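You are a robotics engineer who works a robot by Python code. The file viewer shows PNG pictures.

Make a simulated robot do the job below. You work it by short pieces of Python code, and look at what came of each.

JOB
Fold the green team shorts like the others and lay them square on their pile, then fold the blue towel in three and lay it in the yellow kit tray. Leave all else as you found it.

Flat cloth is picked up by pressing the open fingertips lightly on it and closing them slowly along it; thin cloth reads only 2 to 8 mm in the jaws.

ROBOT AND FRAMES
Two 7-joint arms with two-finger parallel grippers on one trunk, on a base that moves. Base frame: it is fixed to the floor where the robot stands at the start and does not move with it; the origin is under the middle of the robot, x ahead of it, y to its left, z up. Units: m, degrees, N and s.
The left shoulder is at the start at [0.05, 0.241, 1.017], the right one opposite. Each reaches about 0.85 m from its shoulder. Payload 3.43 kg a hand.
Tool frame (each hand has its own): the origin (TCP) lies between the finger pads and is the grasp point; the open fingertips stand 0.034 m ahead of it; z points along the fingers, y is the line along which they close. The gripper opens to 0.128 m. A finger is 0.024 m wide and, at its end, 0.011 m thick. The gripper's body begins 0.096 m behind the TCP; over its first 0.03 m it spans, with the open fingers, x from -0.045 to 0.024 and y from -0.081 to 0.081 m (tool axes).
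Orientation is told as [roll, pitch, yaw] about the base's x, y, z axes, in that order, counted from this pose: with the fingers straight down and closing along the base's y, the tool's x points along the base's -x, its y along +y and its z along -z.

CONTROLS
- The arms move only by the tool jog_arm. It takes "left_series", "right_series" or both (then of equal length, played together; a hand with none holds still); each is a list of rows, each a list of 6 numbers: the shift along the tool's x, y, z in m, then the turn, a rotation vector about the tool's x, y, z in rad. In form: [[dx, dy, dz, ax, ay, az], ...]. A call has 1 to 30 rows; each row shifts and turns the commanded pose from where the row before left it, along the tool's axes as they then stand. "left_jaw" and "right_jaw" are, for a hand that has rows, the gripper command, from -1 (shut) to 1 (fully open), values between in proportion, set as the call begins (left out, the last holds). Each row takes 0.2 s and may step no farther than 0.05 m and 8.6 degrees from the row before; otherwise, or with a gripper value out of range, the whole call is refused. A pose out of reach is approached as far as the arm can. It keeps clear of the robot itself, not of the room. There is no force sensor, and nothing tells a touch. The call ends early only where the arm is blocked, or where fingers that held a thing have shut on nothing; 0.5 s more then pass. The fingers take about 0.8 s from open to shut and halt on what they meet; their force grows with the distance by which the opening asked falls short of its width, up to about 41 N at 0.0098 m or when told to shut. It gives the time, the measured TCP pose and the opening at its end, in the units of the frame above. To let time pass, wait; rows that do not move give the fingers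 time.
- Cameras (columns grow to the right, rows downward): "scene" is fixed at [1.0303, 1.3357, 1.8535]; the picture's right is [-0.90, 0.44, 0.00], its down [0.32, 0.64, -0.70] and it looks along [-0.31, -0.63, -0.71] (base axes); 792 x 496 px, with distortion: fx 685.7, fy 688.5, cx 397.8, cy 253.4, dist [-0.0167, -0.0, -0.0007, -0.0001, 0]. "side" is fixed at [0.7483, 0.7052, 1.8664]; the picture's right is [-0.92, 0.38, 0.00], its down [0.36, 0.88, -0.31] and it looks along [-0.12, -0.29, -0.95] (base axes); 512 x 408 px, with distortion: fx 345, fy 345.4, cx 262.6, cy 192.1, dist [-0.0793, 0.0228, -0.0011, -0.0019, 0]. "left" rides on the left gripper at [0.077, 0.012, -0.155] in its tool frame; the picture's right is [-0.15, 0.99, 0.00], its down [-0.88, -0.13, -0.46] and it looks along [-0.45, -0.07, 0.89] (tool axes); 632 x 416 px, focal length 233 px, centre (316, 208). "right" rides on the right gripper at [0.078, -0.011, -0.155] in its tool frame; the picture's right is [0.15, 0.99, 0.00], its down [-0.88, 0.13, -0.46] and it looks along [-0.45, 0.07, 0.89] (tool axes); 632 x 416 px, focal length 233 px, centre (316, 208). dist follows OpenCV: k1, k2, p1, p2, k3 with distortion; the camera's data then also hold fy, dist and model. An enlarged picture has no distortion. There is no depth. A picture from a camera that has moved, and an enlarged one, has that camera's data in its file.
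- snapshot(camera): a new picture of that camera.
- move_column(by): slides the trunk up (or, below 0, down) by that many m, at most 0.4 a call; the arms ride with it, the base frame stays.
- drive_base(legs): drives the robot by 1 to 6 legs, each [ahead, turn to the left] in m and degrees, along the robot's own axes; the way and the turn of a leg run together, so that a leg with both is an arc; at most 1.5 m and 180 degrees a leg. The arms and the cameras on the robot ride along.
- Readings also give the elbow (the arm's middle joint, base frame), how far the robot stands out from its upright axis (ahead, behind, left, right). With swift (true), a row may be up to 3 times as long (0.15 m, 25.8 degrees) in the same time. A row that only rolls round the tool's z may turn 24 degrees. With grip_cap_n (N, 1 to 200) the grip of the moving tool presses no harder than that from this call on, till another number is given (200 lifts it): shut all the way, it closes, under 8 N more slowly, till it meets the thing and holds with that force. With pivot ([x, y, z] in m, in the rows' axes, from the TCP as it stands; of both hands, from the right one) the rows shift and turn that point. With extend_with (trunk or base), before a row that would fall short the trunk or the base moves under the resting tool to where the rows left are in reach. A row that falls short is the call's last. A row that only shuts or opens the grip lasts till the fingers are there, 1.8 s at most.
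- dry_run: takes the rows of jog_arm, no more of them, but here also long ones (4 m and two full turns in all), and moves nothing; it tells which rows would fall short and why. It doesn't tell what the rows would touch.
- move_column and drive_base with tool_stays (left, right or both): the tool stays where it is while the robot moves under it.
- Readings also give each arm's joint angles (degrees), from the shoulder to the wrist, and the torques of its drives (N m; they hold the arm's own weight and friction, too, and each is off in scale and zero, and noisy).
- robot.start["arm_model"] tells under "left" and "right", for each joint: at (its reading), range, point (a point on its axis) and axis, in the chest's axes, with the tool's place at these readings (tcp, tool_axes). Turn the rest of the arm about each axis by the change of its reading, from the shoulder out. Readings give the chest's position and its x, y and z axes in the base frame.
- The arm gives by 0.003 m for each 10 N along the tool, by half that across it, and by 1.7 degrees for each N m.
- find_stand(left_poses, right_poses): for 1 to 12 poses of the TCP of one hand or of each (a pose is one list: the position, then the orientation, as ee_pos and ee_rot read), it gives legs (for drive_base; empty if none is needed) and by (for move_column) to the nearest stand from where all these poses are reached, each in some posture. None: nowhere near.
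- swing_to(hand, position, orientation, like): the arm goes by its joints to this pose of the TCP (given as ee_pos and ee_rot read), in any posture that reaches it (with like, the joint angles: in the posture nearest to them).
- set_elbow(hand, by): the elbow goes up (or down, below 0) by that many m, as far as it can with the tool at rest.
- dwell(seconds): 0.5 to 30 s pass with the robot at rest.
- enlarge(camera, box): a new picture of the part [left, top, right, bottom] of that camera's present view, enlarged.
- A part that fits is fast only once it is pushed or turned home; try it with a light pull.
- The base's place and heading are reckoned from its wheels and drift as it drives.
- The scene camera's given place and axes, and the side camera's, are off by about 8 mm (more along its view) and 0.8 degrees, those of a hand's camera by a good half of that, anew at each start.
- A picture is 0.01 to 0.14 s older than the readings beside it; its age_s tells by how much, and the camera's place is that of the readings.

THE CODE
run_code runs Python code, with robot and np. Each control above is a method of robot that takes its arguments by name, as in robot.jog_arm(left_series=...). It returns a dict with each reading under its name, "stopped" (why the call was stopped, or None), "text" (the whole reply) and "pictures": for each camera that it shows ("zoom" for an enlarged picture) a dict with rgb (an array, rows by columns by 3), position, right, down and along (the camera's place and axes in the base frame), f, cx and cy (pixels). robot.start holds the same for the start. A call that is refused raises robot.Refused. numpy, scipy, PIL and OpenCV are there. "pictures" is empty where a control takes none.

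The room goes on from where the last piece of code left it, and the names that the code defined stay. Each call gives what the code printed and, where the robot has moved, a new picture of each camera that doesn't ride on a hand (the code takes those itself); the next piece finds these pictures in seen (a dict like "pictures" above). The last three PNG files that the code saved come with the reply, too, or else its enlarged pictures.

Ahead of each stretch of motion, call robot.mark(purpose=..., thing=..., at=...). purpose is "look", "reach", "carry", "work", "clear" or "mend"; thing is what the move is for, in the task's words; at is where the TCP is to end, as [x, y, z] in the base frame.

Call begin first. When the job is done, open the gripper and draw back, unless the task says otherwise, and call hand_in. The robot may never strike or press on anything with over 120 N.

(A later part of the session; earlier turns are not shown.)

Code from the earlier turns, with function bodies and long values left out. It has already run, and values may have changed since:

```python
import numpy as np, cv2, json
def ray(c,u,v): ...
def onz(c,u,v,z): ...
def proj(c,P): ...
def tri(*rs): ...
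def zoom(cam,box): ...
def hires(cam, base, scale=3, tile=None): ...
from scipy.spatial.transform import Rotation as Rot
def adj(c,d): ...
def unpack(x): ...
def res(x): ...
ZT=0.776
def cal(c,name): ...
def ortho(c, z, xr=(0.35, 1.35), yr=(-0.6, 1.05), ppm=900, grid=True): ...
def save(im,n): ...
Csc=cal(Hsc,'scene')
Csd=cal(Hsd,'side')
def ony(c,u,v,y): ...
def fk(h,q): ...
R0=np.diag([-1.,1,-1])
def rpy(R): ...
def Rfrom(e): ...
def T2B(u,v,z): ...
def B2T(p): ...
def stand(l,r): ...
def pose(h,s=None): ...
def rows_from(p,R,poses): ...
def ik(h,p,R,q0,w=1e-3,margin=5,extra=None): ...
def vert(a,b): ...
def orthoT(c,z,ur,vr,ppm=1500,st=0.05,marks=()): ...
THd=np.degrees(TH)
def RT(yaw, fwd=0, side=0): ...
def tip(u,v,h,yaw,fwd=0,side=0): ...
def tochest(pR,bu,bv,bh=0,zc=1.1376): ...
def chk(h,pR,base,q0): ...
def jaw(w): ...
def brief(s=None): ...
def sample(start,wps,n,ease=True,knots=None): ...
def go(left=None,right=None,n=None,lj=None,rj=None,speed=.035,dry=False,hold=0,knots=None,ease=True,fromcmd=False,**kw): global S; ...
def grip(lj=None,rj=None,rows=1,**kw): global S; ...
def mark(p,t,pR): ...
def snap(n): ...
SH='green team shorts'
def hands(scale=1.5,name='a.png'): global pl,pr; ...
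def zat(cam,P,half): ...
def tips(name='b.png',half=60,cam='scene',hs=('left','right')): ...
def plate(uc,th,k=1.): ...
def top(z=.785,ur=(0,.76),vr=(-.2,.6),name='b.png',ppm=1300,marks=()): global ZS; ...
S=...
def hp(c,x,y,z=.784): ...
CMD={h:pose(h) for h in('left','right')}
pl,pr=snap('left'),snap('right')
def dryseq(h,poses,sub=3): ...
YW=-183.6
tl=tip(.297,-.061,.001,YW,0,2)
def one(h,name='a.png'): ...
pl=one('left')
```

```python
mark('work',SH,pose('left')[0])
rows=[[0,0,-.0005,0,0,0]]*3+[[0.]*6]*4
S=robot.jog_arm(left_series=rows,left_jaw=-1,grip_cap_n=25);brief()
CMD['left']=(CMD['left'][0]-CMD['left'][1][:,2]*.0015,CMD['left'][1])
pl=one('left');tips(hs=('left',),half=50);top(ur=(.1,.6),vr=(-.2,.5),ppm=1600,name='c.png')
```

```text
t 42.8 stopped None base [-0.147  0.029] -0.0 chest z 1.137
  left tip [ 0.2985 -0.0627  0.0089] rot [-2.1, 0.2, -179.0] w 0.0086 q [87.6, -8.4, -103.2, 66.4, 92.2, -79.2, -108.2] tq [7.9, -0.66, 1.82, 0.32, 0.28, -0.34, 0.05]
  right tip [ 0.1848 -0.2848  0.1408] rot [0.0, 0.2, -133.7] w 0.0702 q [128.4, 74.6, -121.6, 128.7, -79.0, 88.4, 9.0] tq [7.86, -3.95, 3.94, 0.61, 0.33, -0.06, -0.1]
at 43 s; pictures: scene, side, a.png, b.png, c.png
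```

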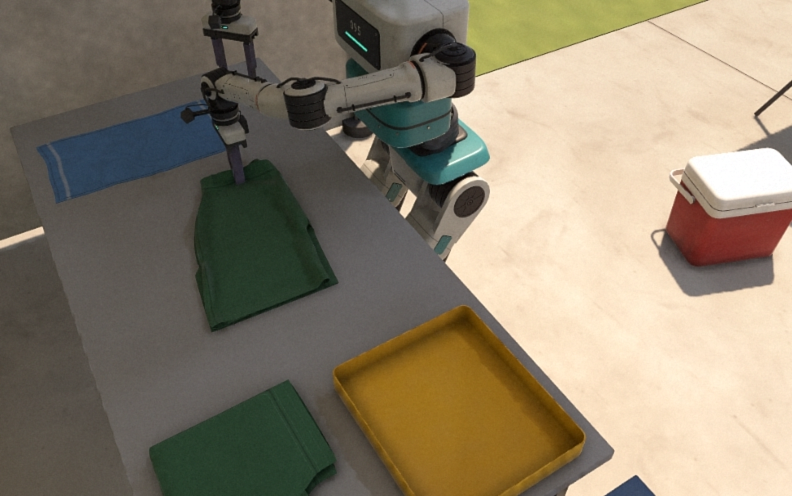

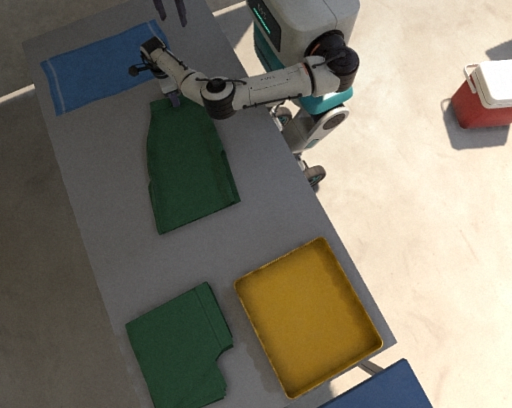

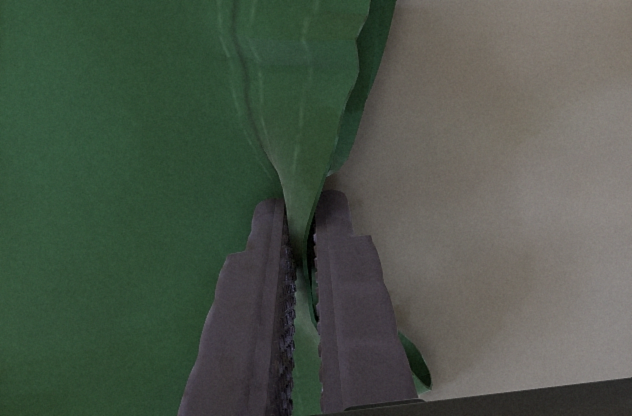

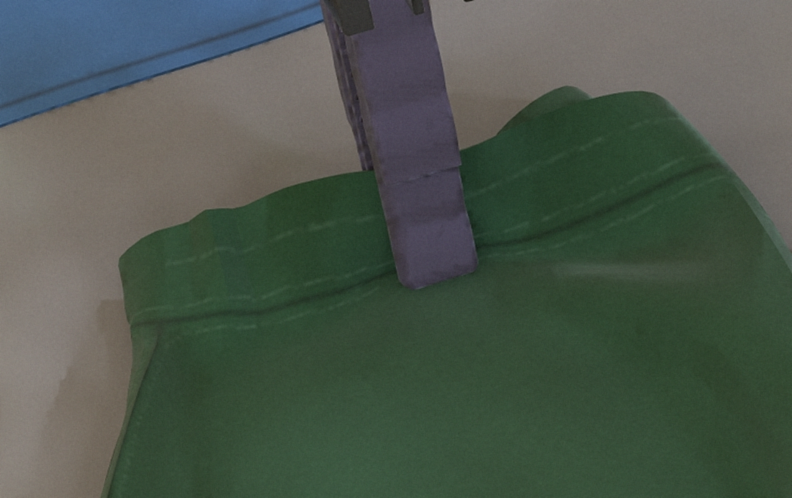

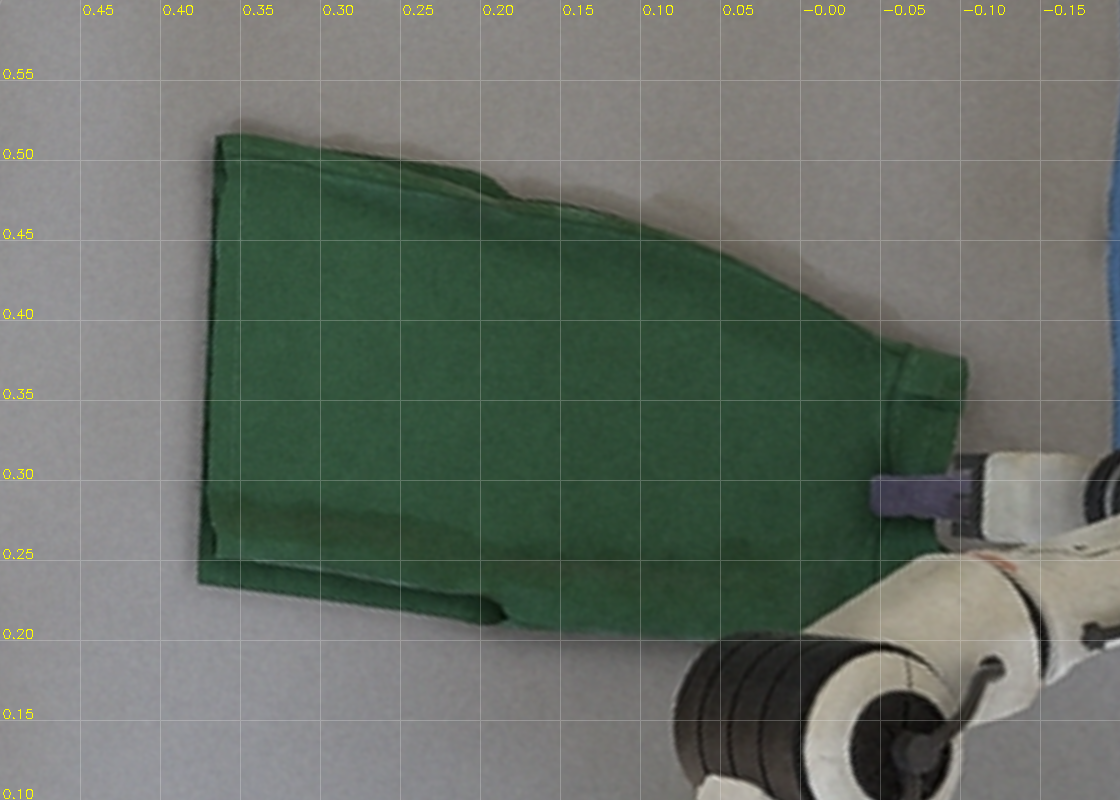

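```python
def ax(v): return .298+.052*(v+.062)
Lw=[tip(ax(-.05),-.05,.05,YW,0,3),tip(ax(.02),.02,.135,YW,0,2),tip(ax(.14),.14,.19,YW,0,-2)]
mark('work',SH,Lw[-1])
go(left=Lw,n=12,fromcmd=True)
pl=snap('left');save(cv2.resize(pl['rgb'][:330],None,fx=2,fy=2,interpolation=cv2.INTER_CUBIC),'a.png')
save(zoom('scene',[150,130,380,350])['rgb'],'b.png');top(ur=(.1,.6),vr=(-.2,.5),ppm=1600,name='c.png')
```

```text
rows 12
t 45.7 stopped None base [-0.147  0.029] -0.0 chest z 1.1386
  left tip [0.3086 0.1404 0.1904] rot [1.9, 0.0, -179.0] w 0.008 q [105.0, 31.1, -92.1, 96.0, 104.3, -92.6, -118.0] tq [13.27, -0.29, 6.58, -1.13, -0.09, 0.1, 0.05]
  right tip [ 0.1854 -0.2848  0.1404] rot [0.0, 0.2, -133.7] w 0.0702 q [128.3, 74.6, -121.7, 128.7, -79.2, 88.2, 9.0] tq [7.9, -4.25, 4.1, 0.85, 0.28, -0.01, -0.14]
at 47 s; pictures: scene, side, a.png, b.png, c.png
```

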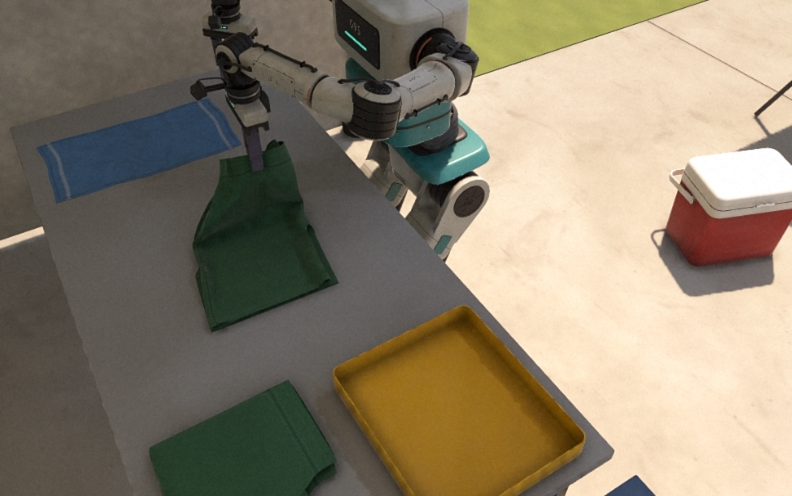

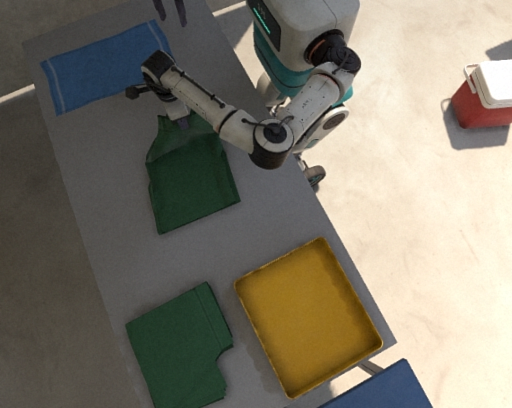

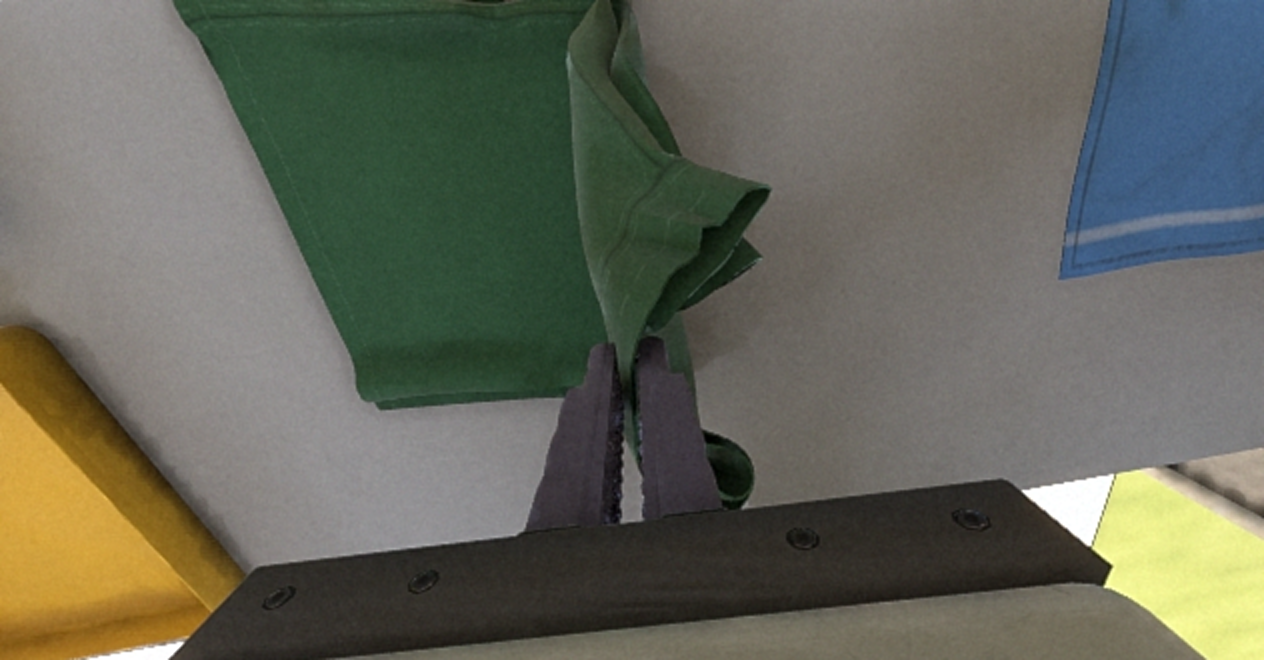

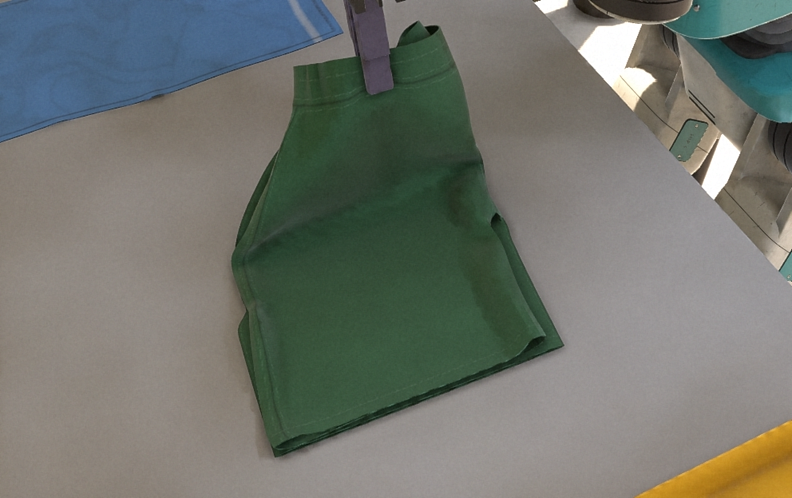

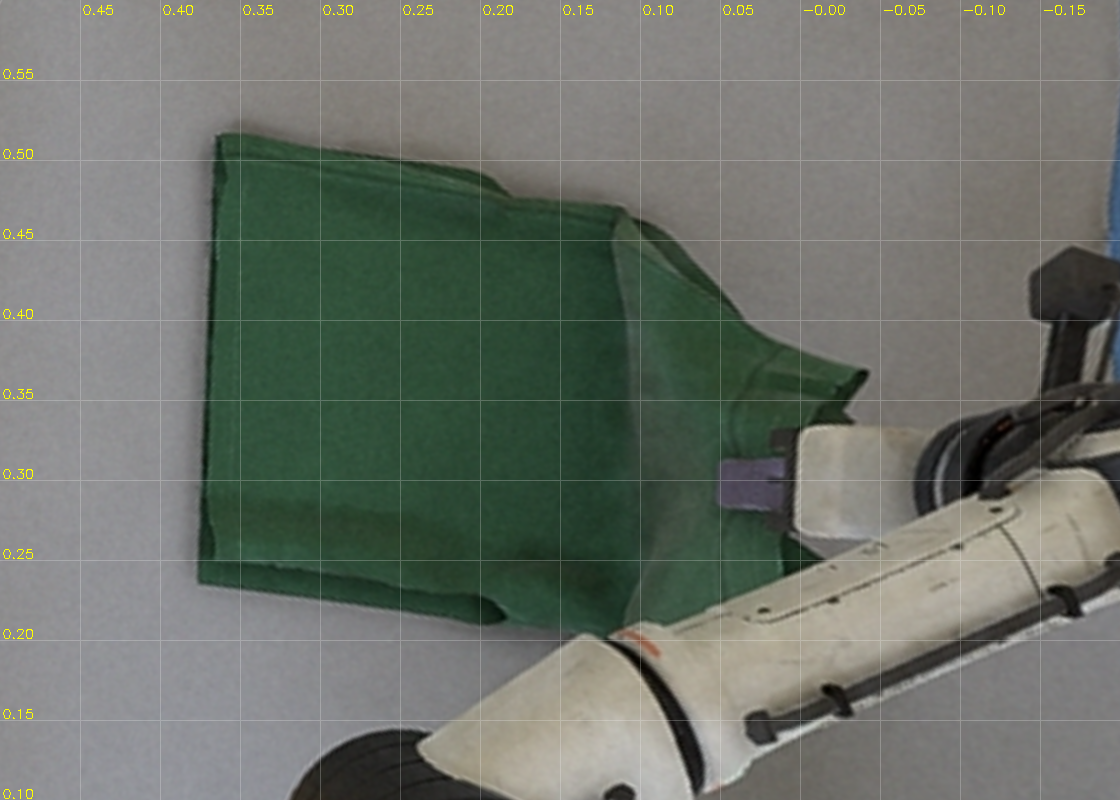

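```python
for sd_ in (-30,-24,-18,-14):
    Lw=[tip(ax(.24),.24,.17,YW,0,sd_*.4),tip(ax(.325),.325,.105,YW,0,sd_*.8),tip(ax(.366),.366,.045,YW,0,sd_)]
    if go(left=Lw,n=12,fromcmd=True,dry=True):break
print(sd_)
mark('work',SH,Lw[-1])
go(left=Lw,n=12,fromcmd=True)
pl=snap('left');save(cv2.resize(pl['rgb'][:330],None,fx=2,fy=2,interpolation=cv2.INTER_CUBIC),'a.png')
save(zoom('scene',[150,170,380,370])['rgb'],'b.png');top(ur=(.1,.6),vr=(0,.55),ppm=1600,name='c.png',z=.795)
```

```text
DRY 12 every row is in reach
-30
rows 12
t 49.8 stopped None base [-0.147  0.029] -0.0 chest z 1.1385
  left tip [0.3198 0.3661 0.0443] rot [29.9, 1.9, -178.7] w 0.0076 q [48.5, 64.0, -47.1, 82.3, 102.0, -85.8, -172.5] tq [10.16, 6.38, 6.1, 1.88, 0.35, -0.01, 0.06]
  right tip [ 0.1853 -0.2847  0.1405] rot [0.0, 0.2, -133.7] w 0.0702 q [128.3, 74.7, -121.7, 128.7, -79.2, 88.2, 9.0] tq [7.57, -4.29, 3.7, 0.67, 0.26, -0.09, -0.09]
at 50 s; pictures: scene, side, a.png, b.png, c.png
```

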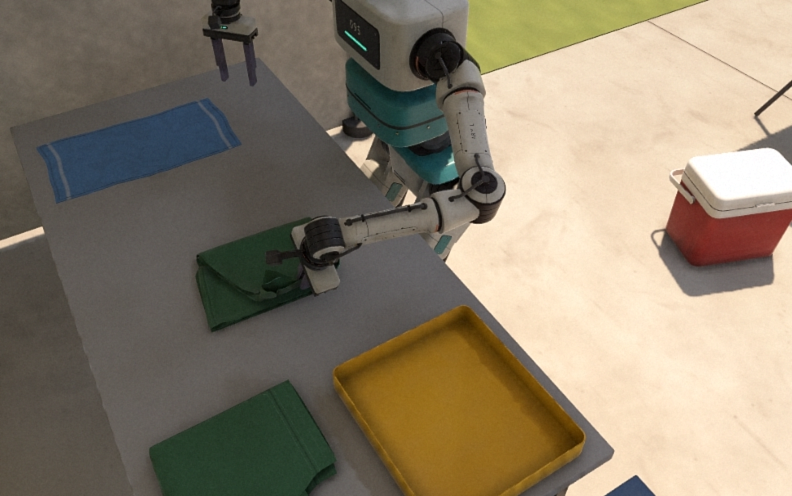

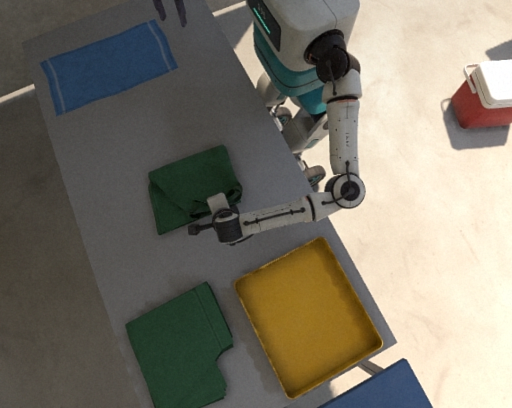

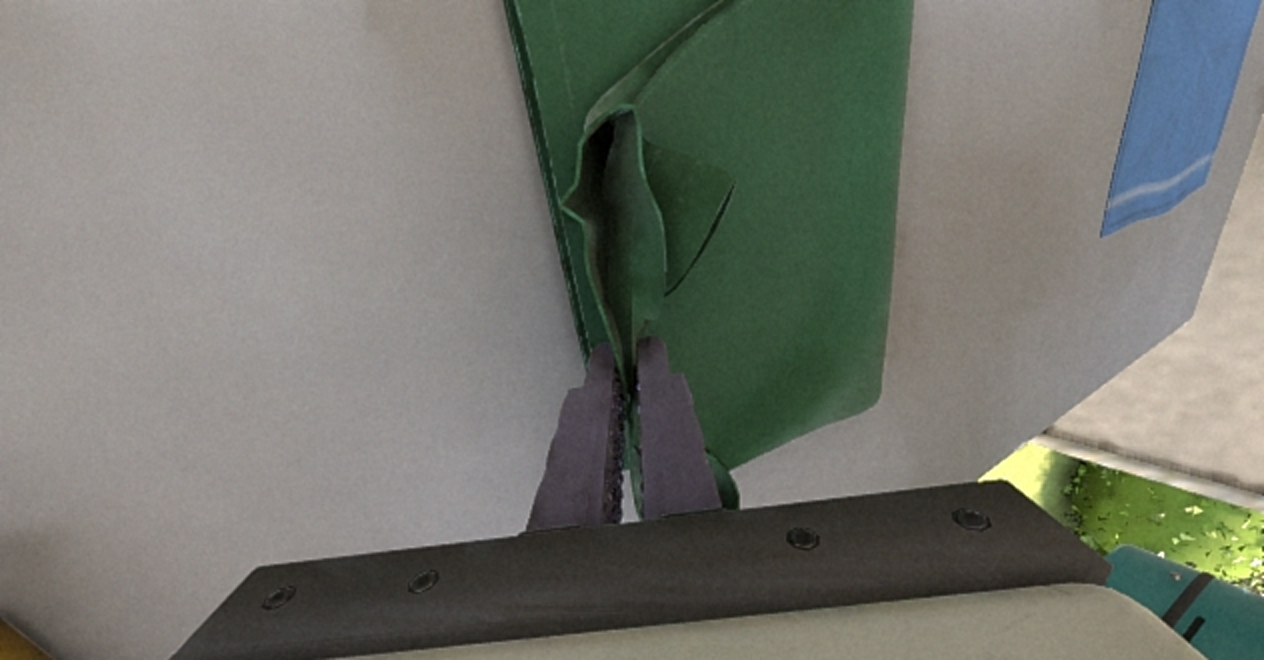

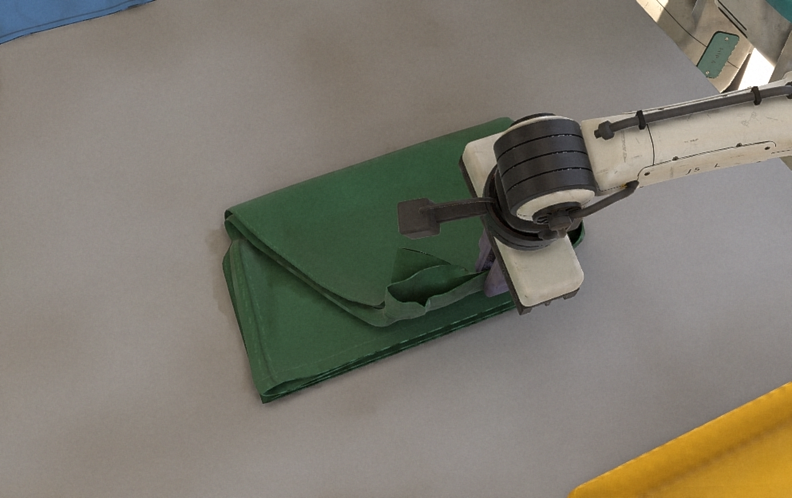

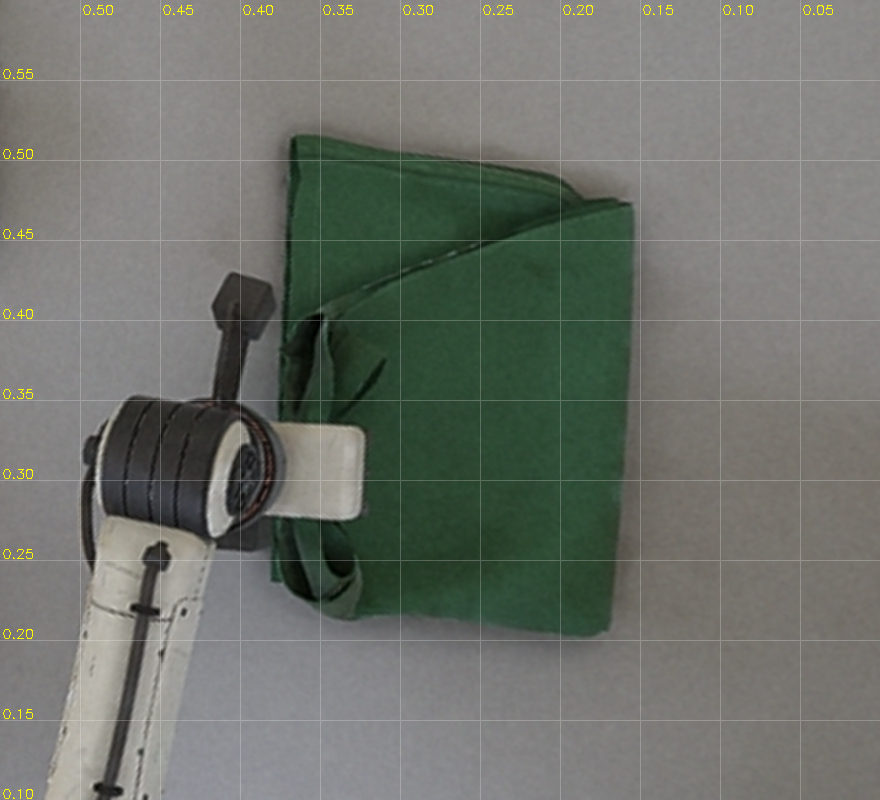

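```python
Lw=[tip(ax(.376),.376,.042,YW,0,-30)]
go(left=Lw,n=2,fromcmd=True)
Lw=[tip(ax(.378),.378,.042,YW,0,-30),tip(ax(.42),.42,.06,YW,0,-30),tip(ax(.44)+.01,.44,.12,YW+5,0,-25)]
mark('clear',SH,Lw[-1])
go(left=Lw,n=10,fromcmd=True,lj=jaw(.045),knots=[0,.25,.62,1])
pl=snap('left');save(cv2.resize(pl['rgb'][:330],None,fx=2,fy=2,interpolation=cv2.INTER_CUBIC),'a.png')
save(zoom('scene',[170,190,370,350])['rgb'],'b.png');top(ur=(.1,.6),vr=(0,.55),ppm=1600,name='c.png',z=.795)
```

```text
DRY 2 left hand would fall short: row 2 (row 2: joint 7 at its end (1 is at the shoulder); short by 0.003 m and 0.0 degrees; another posture of the arm reaches the last pose; with extend_with the robot looks for a place from which the rows are in reach)
DRY 10 left hand would fall short: row 3, 4, 5, 6 (row 3: joint 7 at its end (1 is at the shoulder); short by 0.006 m and 0.0 degrees; another posture of the arm reaches the last pose; with extend_with the robot looks for a place from which the rows are in reach)
at 50 s; pictures: scene, side, a.png, b.png, c.png
```

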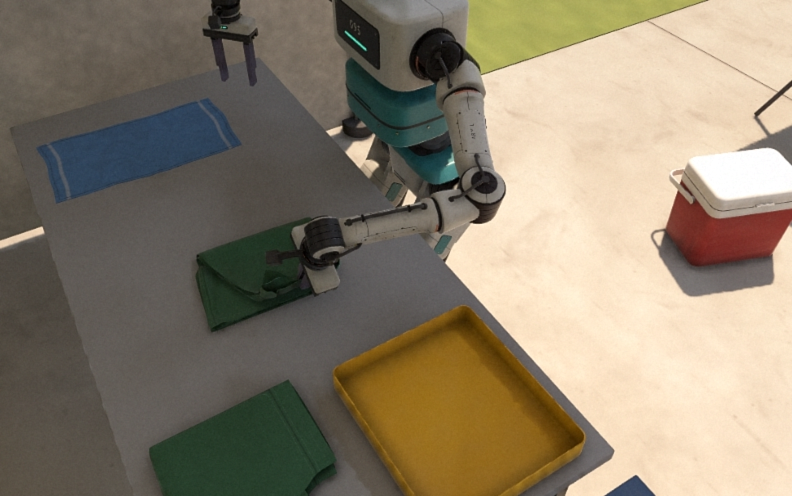

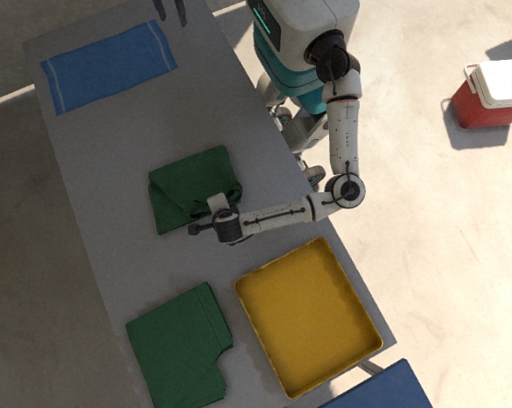

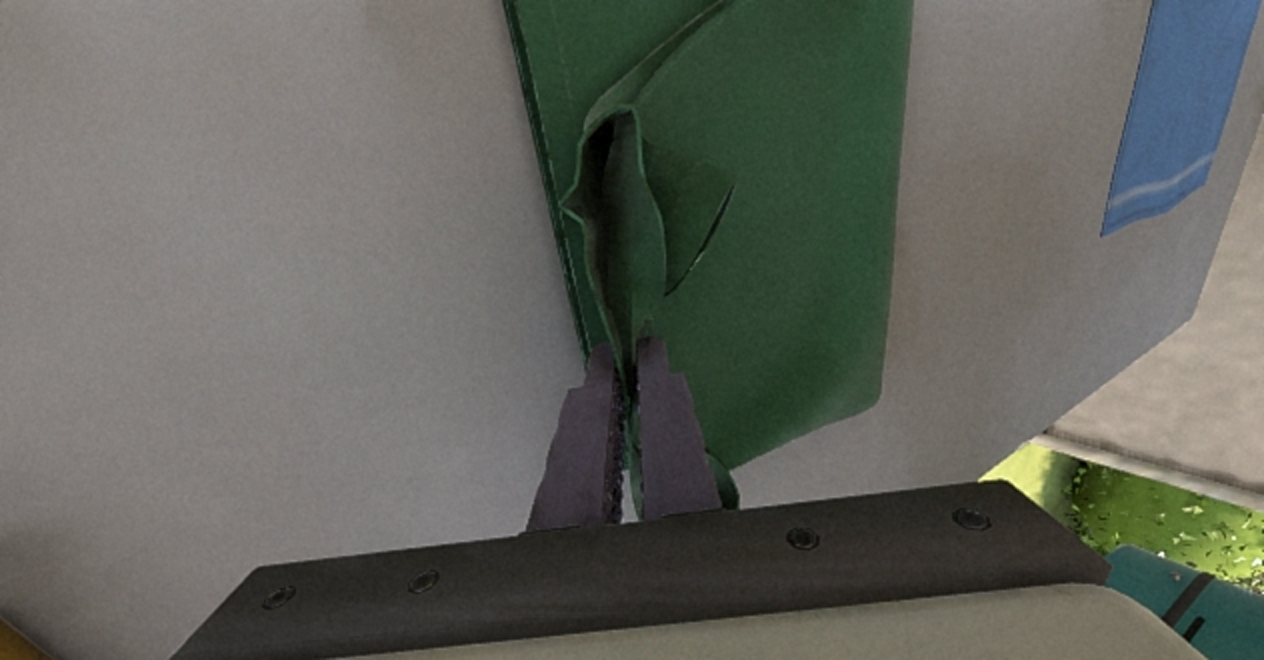

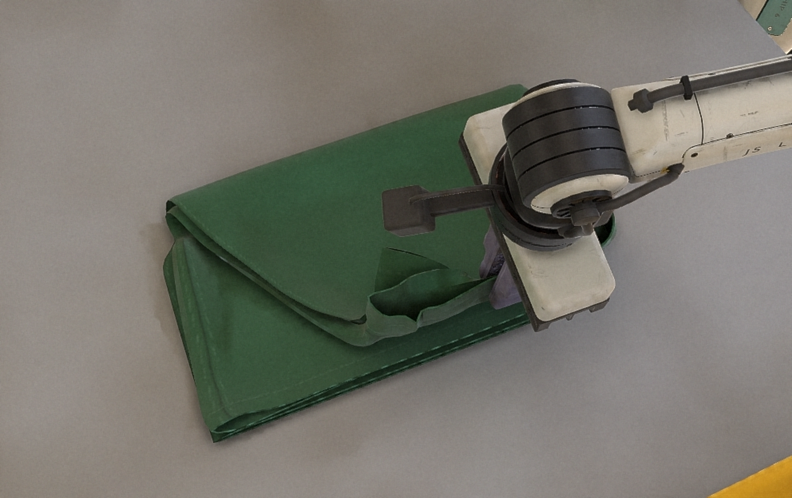

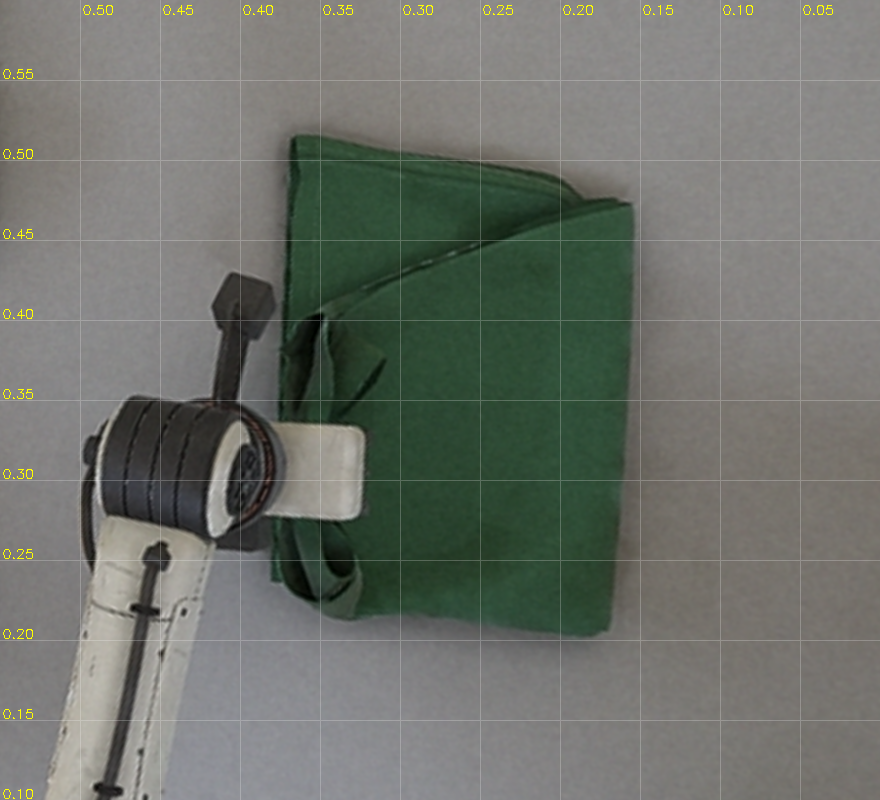

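```python
mark('work',SH,tip(ax(.376),.376,.042,YW+4,0,-30))
if go(left=[tip(ax(.376),.376,.042,YW+4,0,-30)],n=2,fromcmd=True):
    Lw=[tip(ax(.378),.378,.042,YW+6,0,-30),tip(ax(.42),.42,.06,YW+14,0,-30),tip(ax(.44)+.01,.44,.12,YW+16,0,-22)]
    mark('clear',SH,Lw[-1])
    go(left=Lw,n=10,fromcmd=True,lj=jaw(.045),knots=[0,.25,.62,1])
pl=snap('left');save(cv2.resize(pl['rgb'][:330],None,fx=2,fy=2,interpolation=cv2.INTER_CUBIC),'a.png')
save(zoom('scene',[170,190,370,350])['rgb'],'b.png');top(ur=(.1,.6),vr=(0,.55),ppm=1600,name='c.png',z=.795)
```

```text
rows 2
t 50.7 stopped None base [-0.147  0.029] -0.0 chest z 1.1385
  left tip [0.3198 0.3756 0.0413] rot [30.1, -0.4, -175.4] w 0.0076 q [48.7, 64.0, -47.3, 80.1, 102.4, -86.5, -170.6] tq [10.49, 6.52, 6.41, 1.69, 0.45, -0.02, 0.04]
  right tip [ 0.1853 -0.2847  0.1405] rot [0.0, 0.2, -133.6] w 0.0702 q [128.3, 74.6, -121.7, 128.7, -79.2, 88.2, 9.0] tq [8.04, -4.02, 4.11, 0.74, 0.27, -0.03, -0.13]
rows 10
t 53.4 stopped None base [-0.147  0.029] -0.0 chest z 1.1385
  left tip [0.334  0.4399 0.1199] rot [21.5, -4.8, -164.1] w 0.0446 q [62.2, 63.5, -46.3, 73.8, 95.3, -101.5, -158.7] tq [10.04, 4.5, 5.68, 1.68, 0.42, 0.09, 0.0]
  right tip [ 0.1853 -0.2847  0.1405] rot [0.0, 0.2, -133.6] w 0.0702 q [128.3, 74.6, -121.7, 128.7, -79.2, 88.2, 9.0] tq [8.2, -3.75, 4.06, 0.76, 0.3, -0.06, -0.07]
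at 53 s; pictures: scene, side, a.png, b.png, c.png
```

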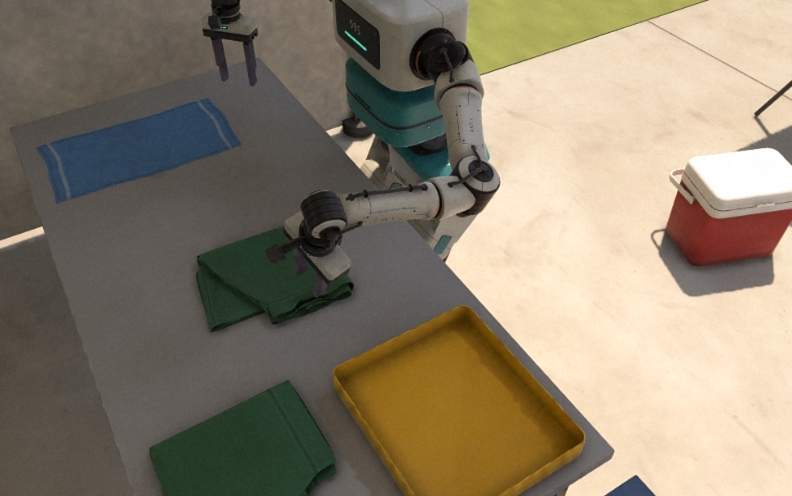

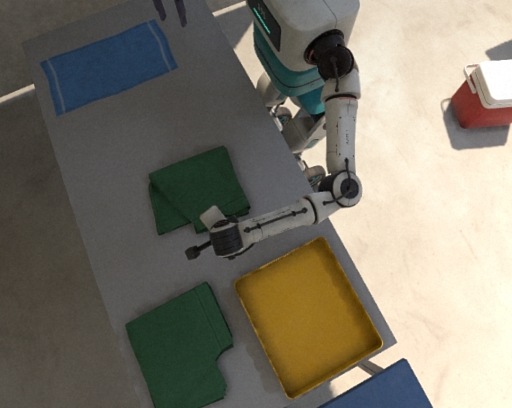

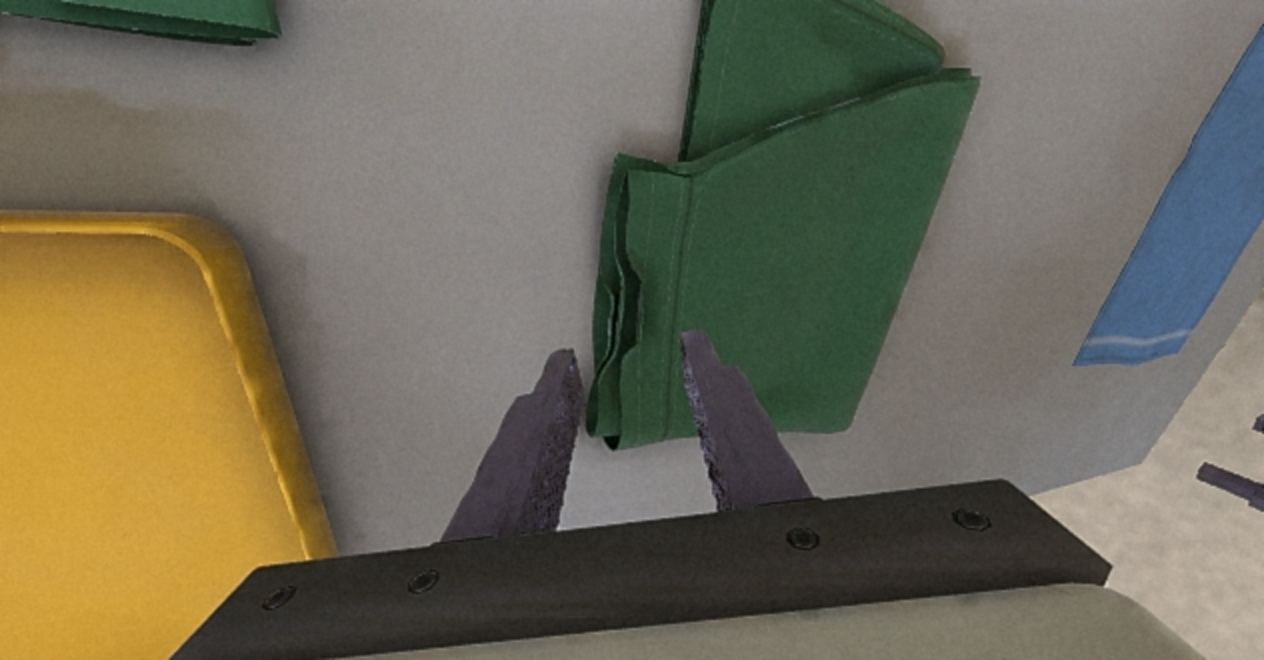

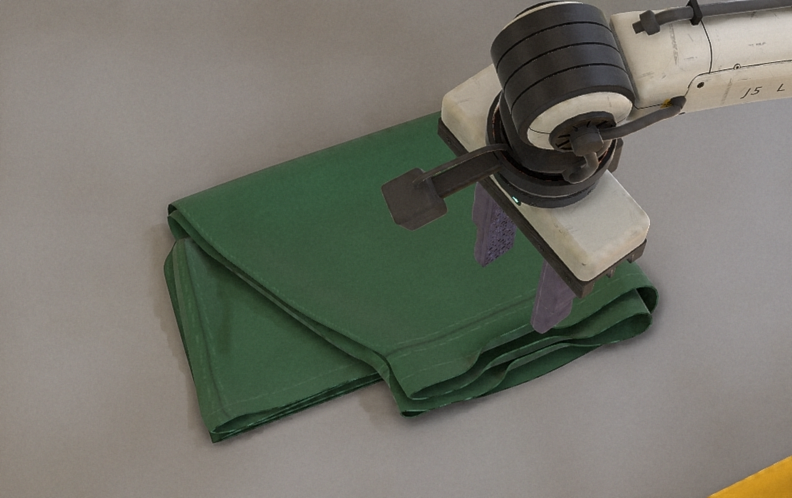

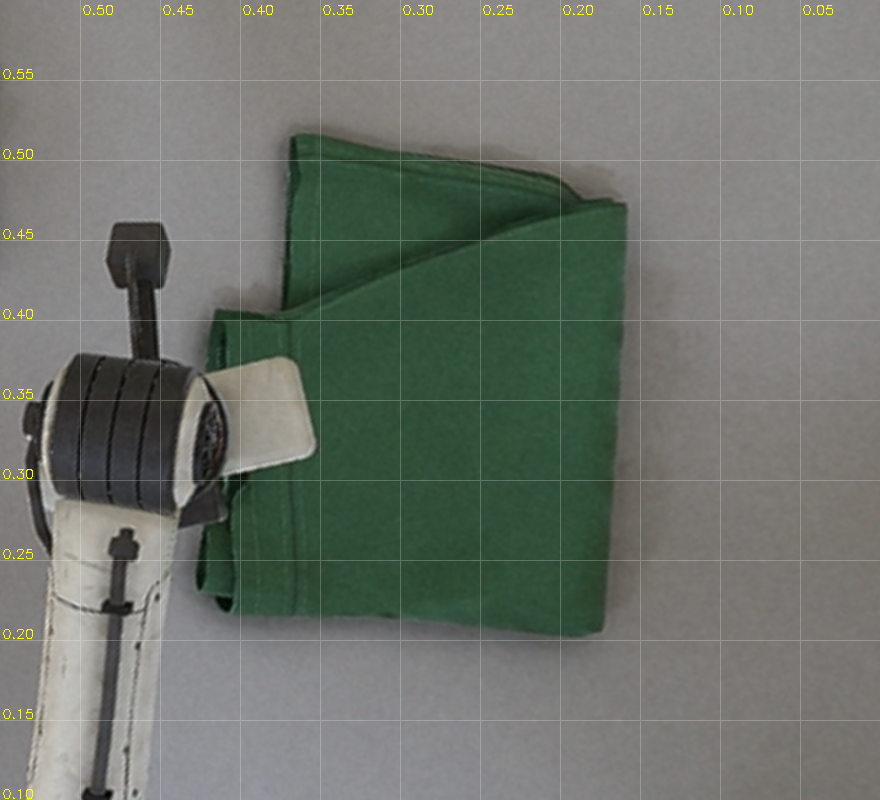

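```python
print('cooler',[B2T(onz(Csc,*p,0)).round(2) for p in((1335,460),(1395,530),(1548,512))])
print('blue',B2T(tri(ray(Csc,1275,952),ray(Csd,1225,1092))[0]).round(3))
print('fold told',hp(pl,978,77,.80),hp(pl,850,428,.80))
qL=[100,20,-99,74,101,-87,-100];qR=[104,13,-114,64,-69,78,40]
b=(-.147,.029)
qL=chk('left',tip(.448,.184,.008,-183.2,0,4),b,qL);qR=chk('right',tip(.243,.196,.008,-183.2,0,4),b,qR)
print('lift');
for a,cu,cv,hh,f in((0,.345,.19,.15,0),(30,.33,.15,.31,10),(60,.33,.10,.34,20),(90,.33,.05,.34,30)):
    d=np.array([np.cos(np.radians(a-3.2)),np.sin(np.radians(a-3.2))])*.1025
    def hang(sg):
        R=(Rot.from_euler('z',THd+a-3.2-90,degrees=True)*Rot.from_euler('y',-f,degrees=True)*Rot.from_euler('z',-90,degrees=True)).as_matrix()@R0
        return T2B(cu+sg*d[0],cv+sg*d[1],ZT+hh)-R[:,2]*.034,R
    qL=chk('left',hang(1),b,qL);qR=chk('right',hang(-1),b,qR)
for b in((-.135,.66,0),(-.135,.66,4),(-.14,.68,2)):
  print(b)
  for u,hh,f in((.45,.30,35),(.67,.05,45),(.67,.05,52)):
    qL=chk('left',tip(u,.808,hh,-90,f),b,qL);qR=chk('right',tip(u,.603,hh,-90,f),b,qR)
```

```text
cooler [array([-1.32,  0.13,  0.  ]), array([-1.28,  0.32,  0.  ]), array([-1.57,  0.44, -0.  ])]
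blue [0.005 1.025 0.769]
fold told [0.4883 0.1626] [0.2213 0.1757]
left [  88.   15. -105.   54.   94.  -79. -144.] err 0.000 0.0 elbow [ 0.35  0.3  -0.02] wr 0.561
right [  97.  -18. -115.   70.  -73.   63.   86.] err 0.000 0.0 elbow [ 0.34 -0.13  0.03] wr 0.524
lift
left [ 100.   19.  -99.   58.  101.  -91. -145.] err 0.000 0.0 elbow [0.35 0.32 0.05] wr 0.554
right [ 111.  -19. -103.   66.  -64.   81.   83.] err 0.000 0.0 elbow [ 0.32 -0.12  0.1 ] wr 0.534
left [ 115.   27.  -93.   62.  110.  -99. -115.] err 0.000 0.0 elbow [0.31 0.37 0.12] wr 0.542
right [126.  -9. -92.  70. -61. 103.  52.] err 0.000 0.0 elbow [ 0.3  -0.17  0.18] wr 0.522
left [121.  39. -92.  87. 108. -89. -72.] err 0.000 0.0 elbow [0.27 0.42 0.13] wr 0.469
right [128.   7. -90.  88. -71. 104.  24.] err 0.000 0.0 elbow [ 0.29 -0.26  0.19] wr 0.466
left [129.  37. -94. 110.  98. -87. -20.] err 0.000 0.0 elbow [0.25 0.41 0.16] wr 0.382
right [125.  27. -89. 107. -84.  94.  -7.] err 0.000 0.0 elbow [ 0.28 -0.37  0.17] wr 0.394
(-0.135, 0.66, 0)
left [ 121.   36. -101.  100.   85.  -78.  -25.] err 0.000 0.0 elbow [0.28 0.41 0.13] wr 0.423
right [117.  21. -96.  92. -98.  82. -18.] err 0.000 0.0 elbow [ 0.31 -0.33  0.13] wr 0.452
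left [  85.   10. -112.   42.   67.  -37.  -37.] err 0.000 0.0 elbow [ 0.36  0.28 -0.03] wr 0.584
right [  82.   -7. -108.   23. -111.   40.  -41.] err 0.000 0.0 elbow [ 0.35 -0.19 -0.05] wr 0.606
left [  84.   14. -112.   50.   47.  -35.  -18.] err 0.000 0.0 elbow [ 0.35  0.3  -0.04] wr 0.569
right [  82.   -1. -113.   37. -129.   37.  -19.] err 0.000 0.0 elbow [ 0.36 -0.22 -0.05] wr 0.591
(-0.135, 0.66, 4)
left [118.  30. -97.  96.  83. -78. -27.] err 0.000 0.0 elbow [0.3  0.38 0.13] wr 0.439
right [120.  26. -99.  97. -97.  82. -15.] err 0.000 0.0 elbow [ 0.3  -0.36  0.14] wr 0.436
left [  82.    0. -106.   29.   72.  -36.  -49.] err 0.000 0.0 elbow [ 0.36  0.22 -0.05] wr 0.601
right [  85.    4. -112.   39. -116.   41.  -29.] err 0.000 0.0 elbow [ 0.36 -0.24 -0.03] wr 0.589
left [  82.    6. -109.   41.   52.  -33.  -26.] err 0.000 0.0 elbow [ 0.36  0.25 -0.05] wr 0.586
right [  85.    7. -115.   48. -133.   40.  -11.] err 0.000 0.0 elbow [ 0.36 -0.26 -0.04] wr 0.574
(-0.14, 0.68, 2)
left [118.  30. -97.  95.  83. -79. -25.] err 0.000 0.0 elbow [0.3  0.38 0.13] wr 0.440
right [119.  27. -98.  95. -97.  81. -18.] err 0.000 0.0 elbow [ 0.3  -0.36  0.14] wr 0.440
left [  82.    0. -107.   29.   71.  -37.  -46.] err 0.000 0.0 elbow [ 0.36  0.22 -0.05] wr 0.601
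right [  84.    1. -110.   33. -113.   40.  -35.] err 0.000 0.0 elbow [ 0.36 -0.23 -0.04] wr 0.596
left [  82.    6. -110.   41.   51.  -34.  -24.] err 0.000 0.0 elbow [ 0.36  0.25 -0.05] wr 0.586
right [  84.    5. -113.   44. -131.   38.  -16.] err 0.000 0.0 elbow [ 0.36 -0.25 -0.04] wr 0.581
at 53 s; pictures: none, as the robot has not moved
```

```python
YP=-183.2
tl=tip(.45,.186,.07,YP,0,4);tr=tip(.245,.197,.07,YP,0,4)
mark('reach',SH,tl)
go(left=[tip(.42,.30,.125,-176,0,-8),tip(.45,.195,.09,YP,0,3),tl],right=[tip(.21,-.02,.14,-162),tip(.243,.175,.095,YP+2,0,3),tr],knots=[0,.5,.88,1],n=17,fromcmd=True,lj=jaw(.06),rj=jaw(.06))
hands();top(ur=(.1,.6),vr=(0,.55),ppm=1600,name='c.png',z=.795)
```

```text
rows 17
t 58.2 stopped None base [-0.147  0.029] -0.0 chest z 1.1381
  left tip [0.4501 0.186  0.0696] rot [-4.1, -0.4, -178.8] w 0.0596 q [78.1, 14.4, -68.7, 54.2, 66.6, -100.1, -147.2] tq [15.57, -0.02, 4.69, 2.54, -0.07, -0.11, 0.07]
  right tip [0.2458 0.1968 0.0698] rot [-4.1, -0.3, -179.1] w 0.0602 q [91.6, -14.2, -96.3, 70.0, -85.7, 80.2, 87.2] tq [14.49, 1.63, 4.62, 1.26, 0.24, -0.12, -0.06]
at 58 s; pictures: scene, side, a.png, c.png
```

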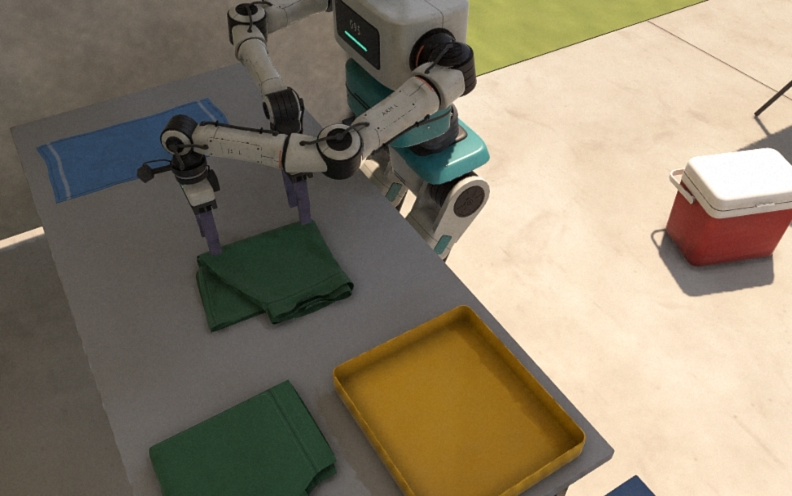

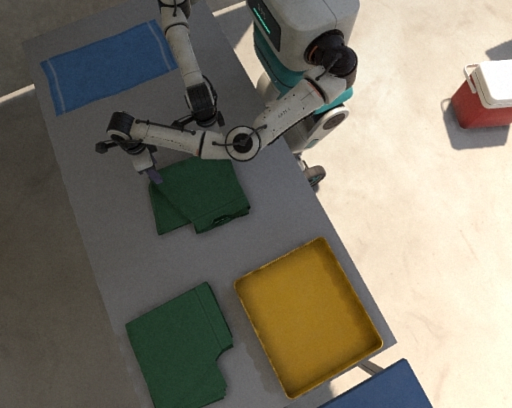

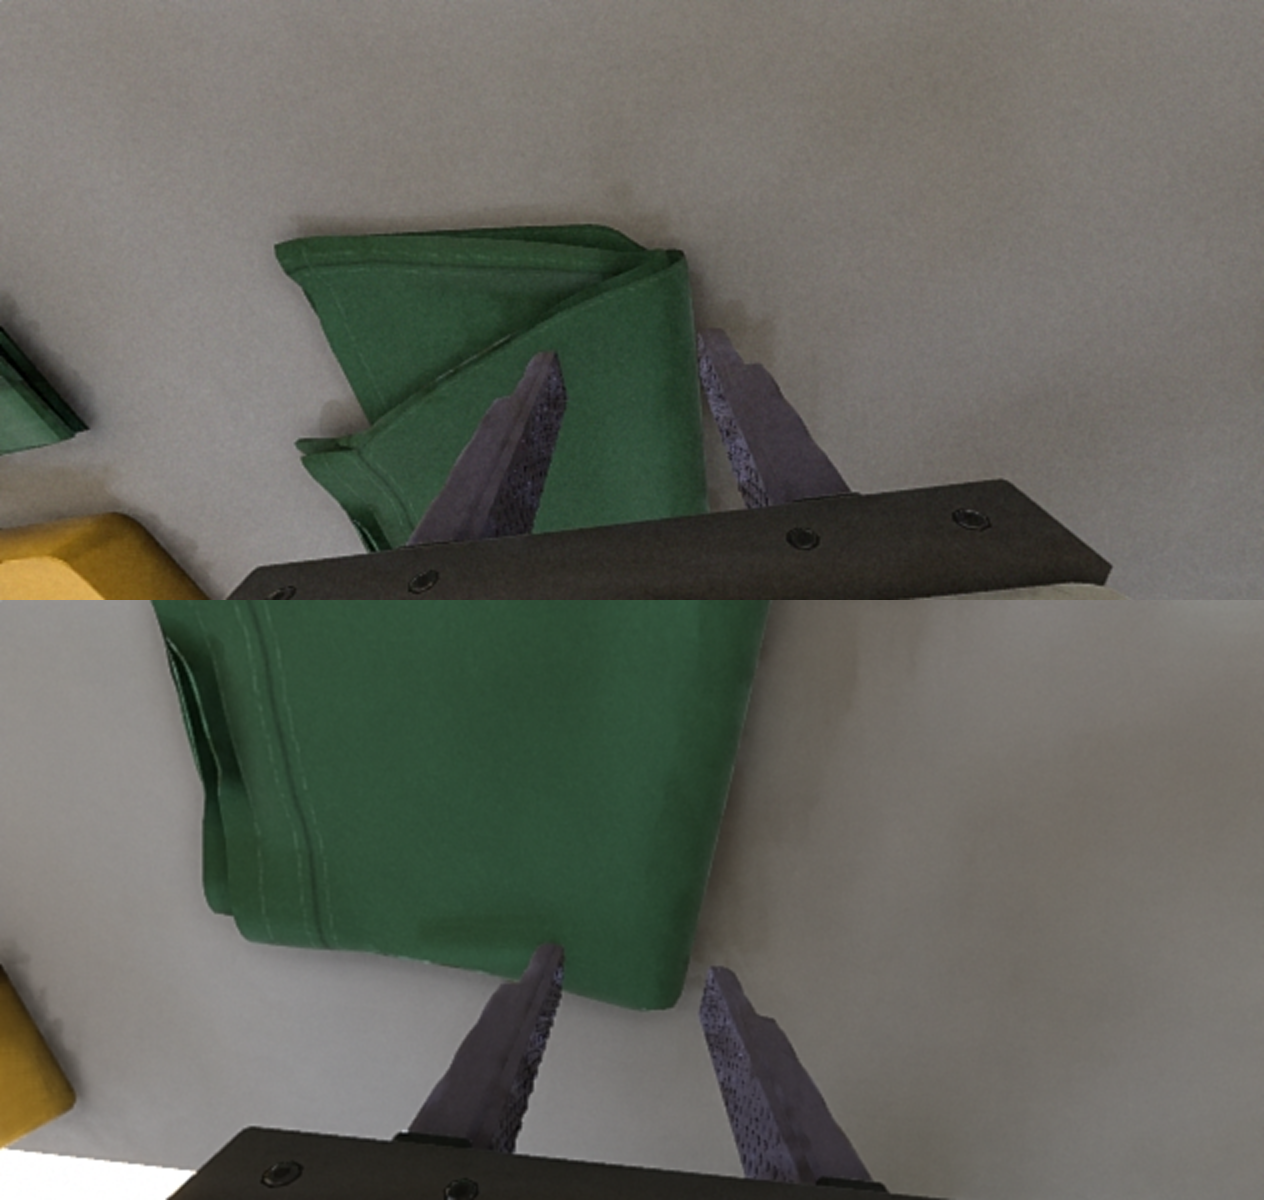

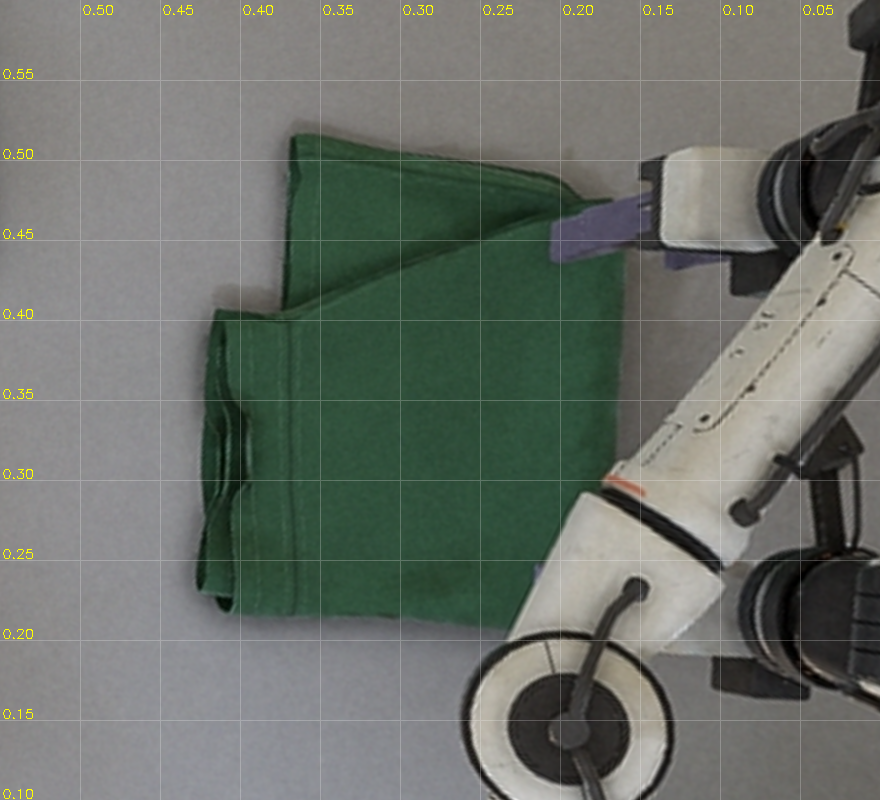

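```python
print(hp(pl,686,255,.797),hp(pl,694,320,.795),hp(pl,697,360,.795),'side',hp(pl,590,297,.795),'| R',hp(pr,690,350,.797),hp(pr,702,280,.797),'near side',hp(pr,570,393,.80),hp(pr,660,408,.80))
tl=tip(.446,.186,.005,YP,0,4);tr=tip(.247,.198,.005,YP,0,4)
mark('reach',SH,tl)
go(left=[tip(.446,.186,.03,YP,0,4),tl],right=[tip(.247,.198,.03,YP,0,4),tr],n=6,knots=[0,.45,1],fromcmd=True)
def two(name='a.png',box=(170,80,470,277)):
    global pl,pr
    pl,pr=snap('left'),snap('right')
    save(np.vstack([robot.enlarge(camera=h,box=list(box))['pictures']['zoom']['rgb'] for h in('left','right')]),name)
two();save(zoom('scene',[170,190,370,350])['rgb'],'b.png')
```

```text
[0.489  0.1554] [0.456  0.1561] [0.4339 0.1576] side [0.4775 0.2066] | R [0.2442 0.1697] [0.2807 0.169 ] near side [0.213  0.2326] [0.2098 0.1817]
rows 6
t 59.7 stopped None base [-0.147  0.029] -0.0 chest z 1.1385
  left tip [0.446  0.1852 0.0099] rot [-4.3, -0.2, -178.8] w 0.0599 q [72.5, 14.0, -70.1, 53.1, 63.8, -94.2, -147.3] tq [11.48, -1.34, 2.71, 1.34, 0.18, 0.4, 0.06]
  right tip [0.2475 0.1982 0.0095] rot [-4.4, -0.1, -179.1] w 0.0601 q [85.5, -15.3, -101.3, 67.2, -89.7, 74.6, 86.1] tq [10.58, -0.2, 2.37, 2.0, 0.19, -0.31, -0.03]
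at 60 s; pictures: scene, side, a.png, b.png
```

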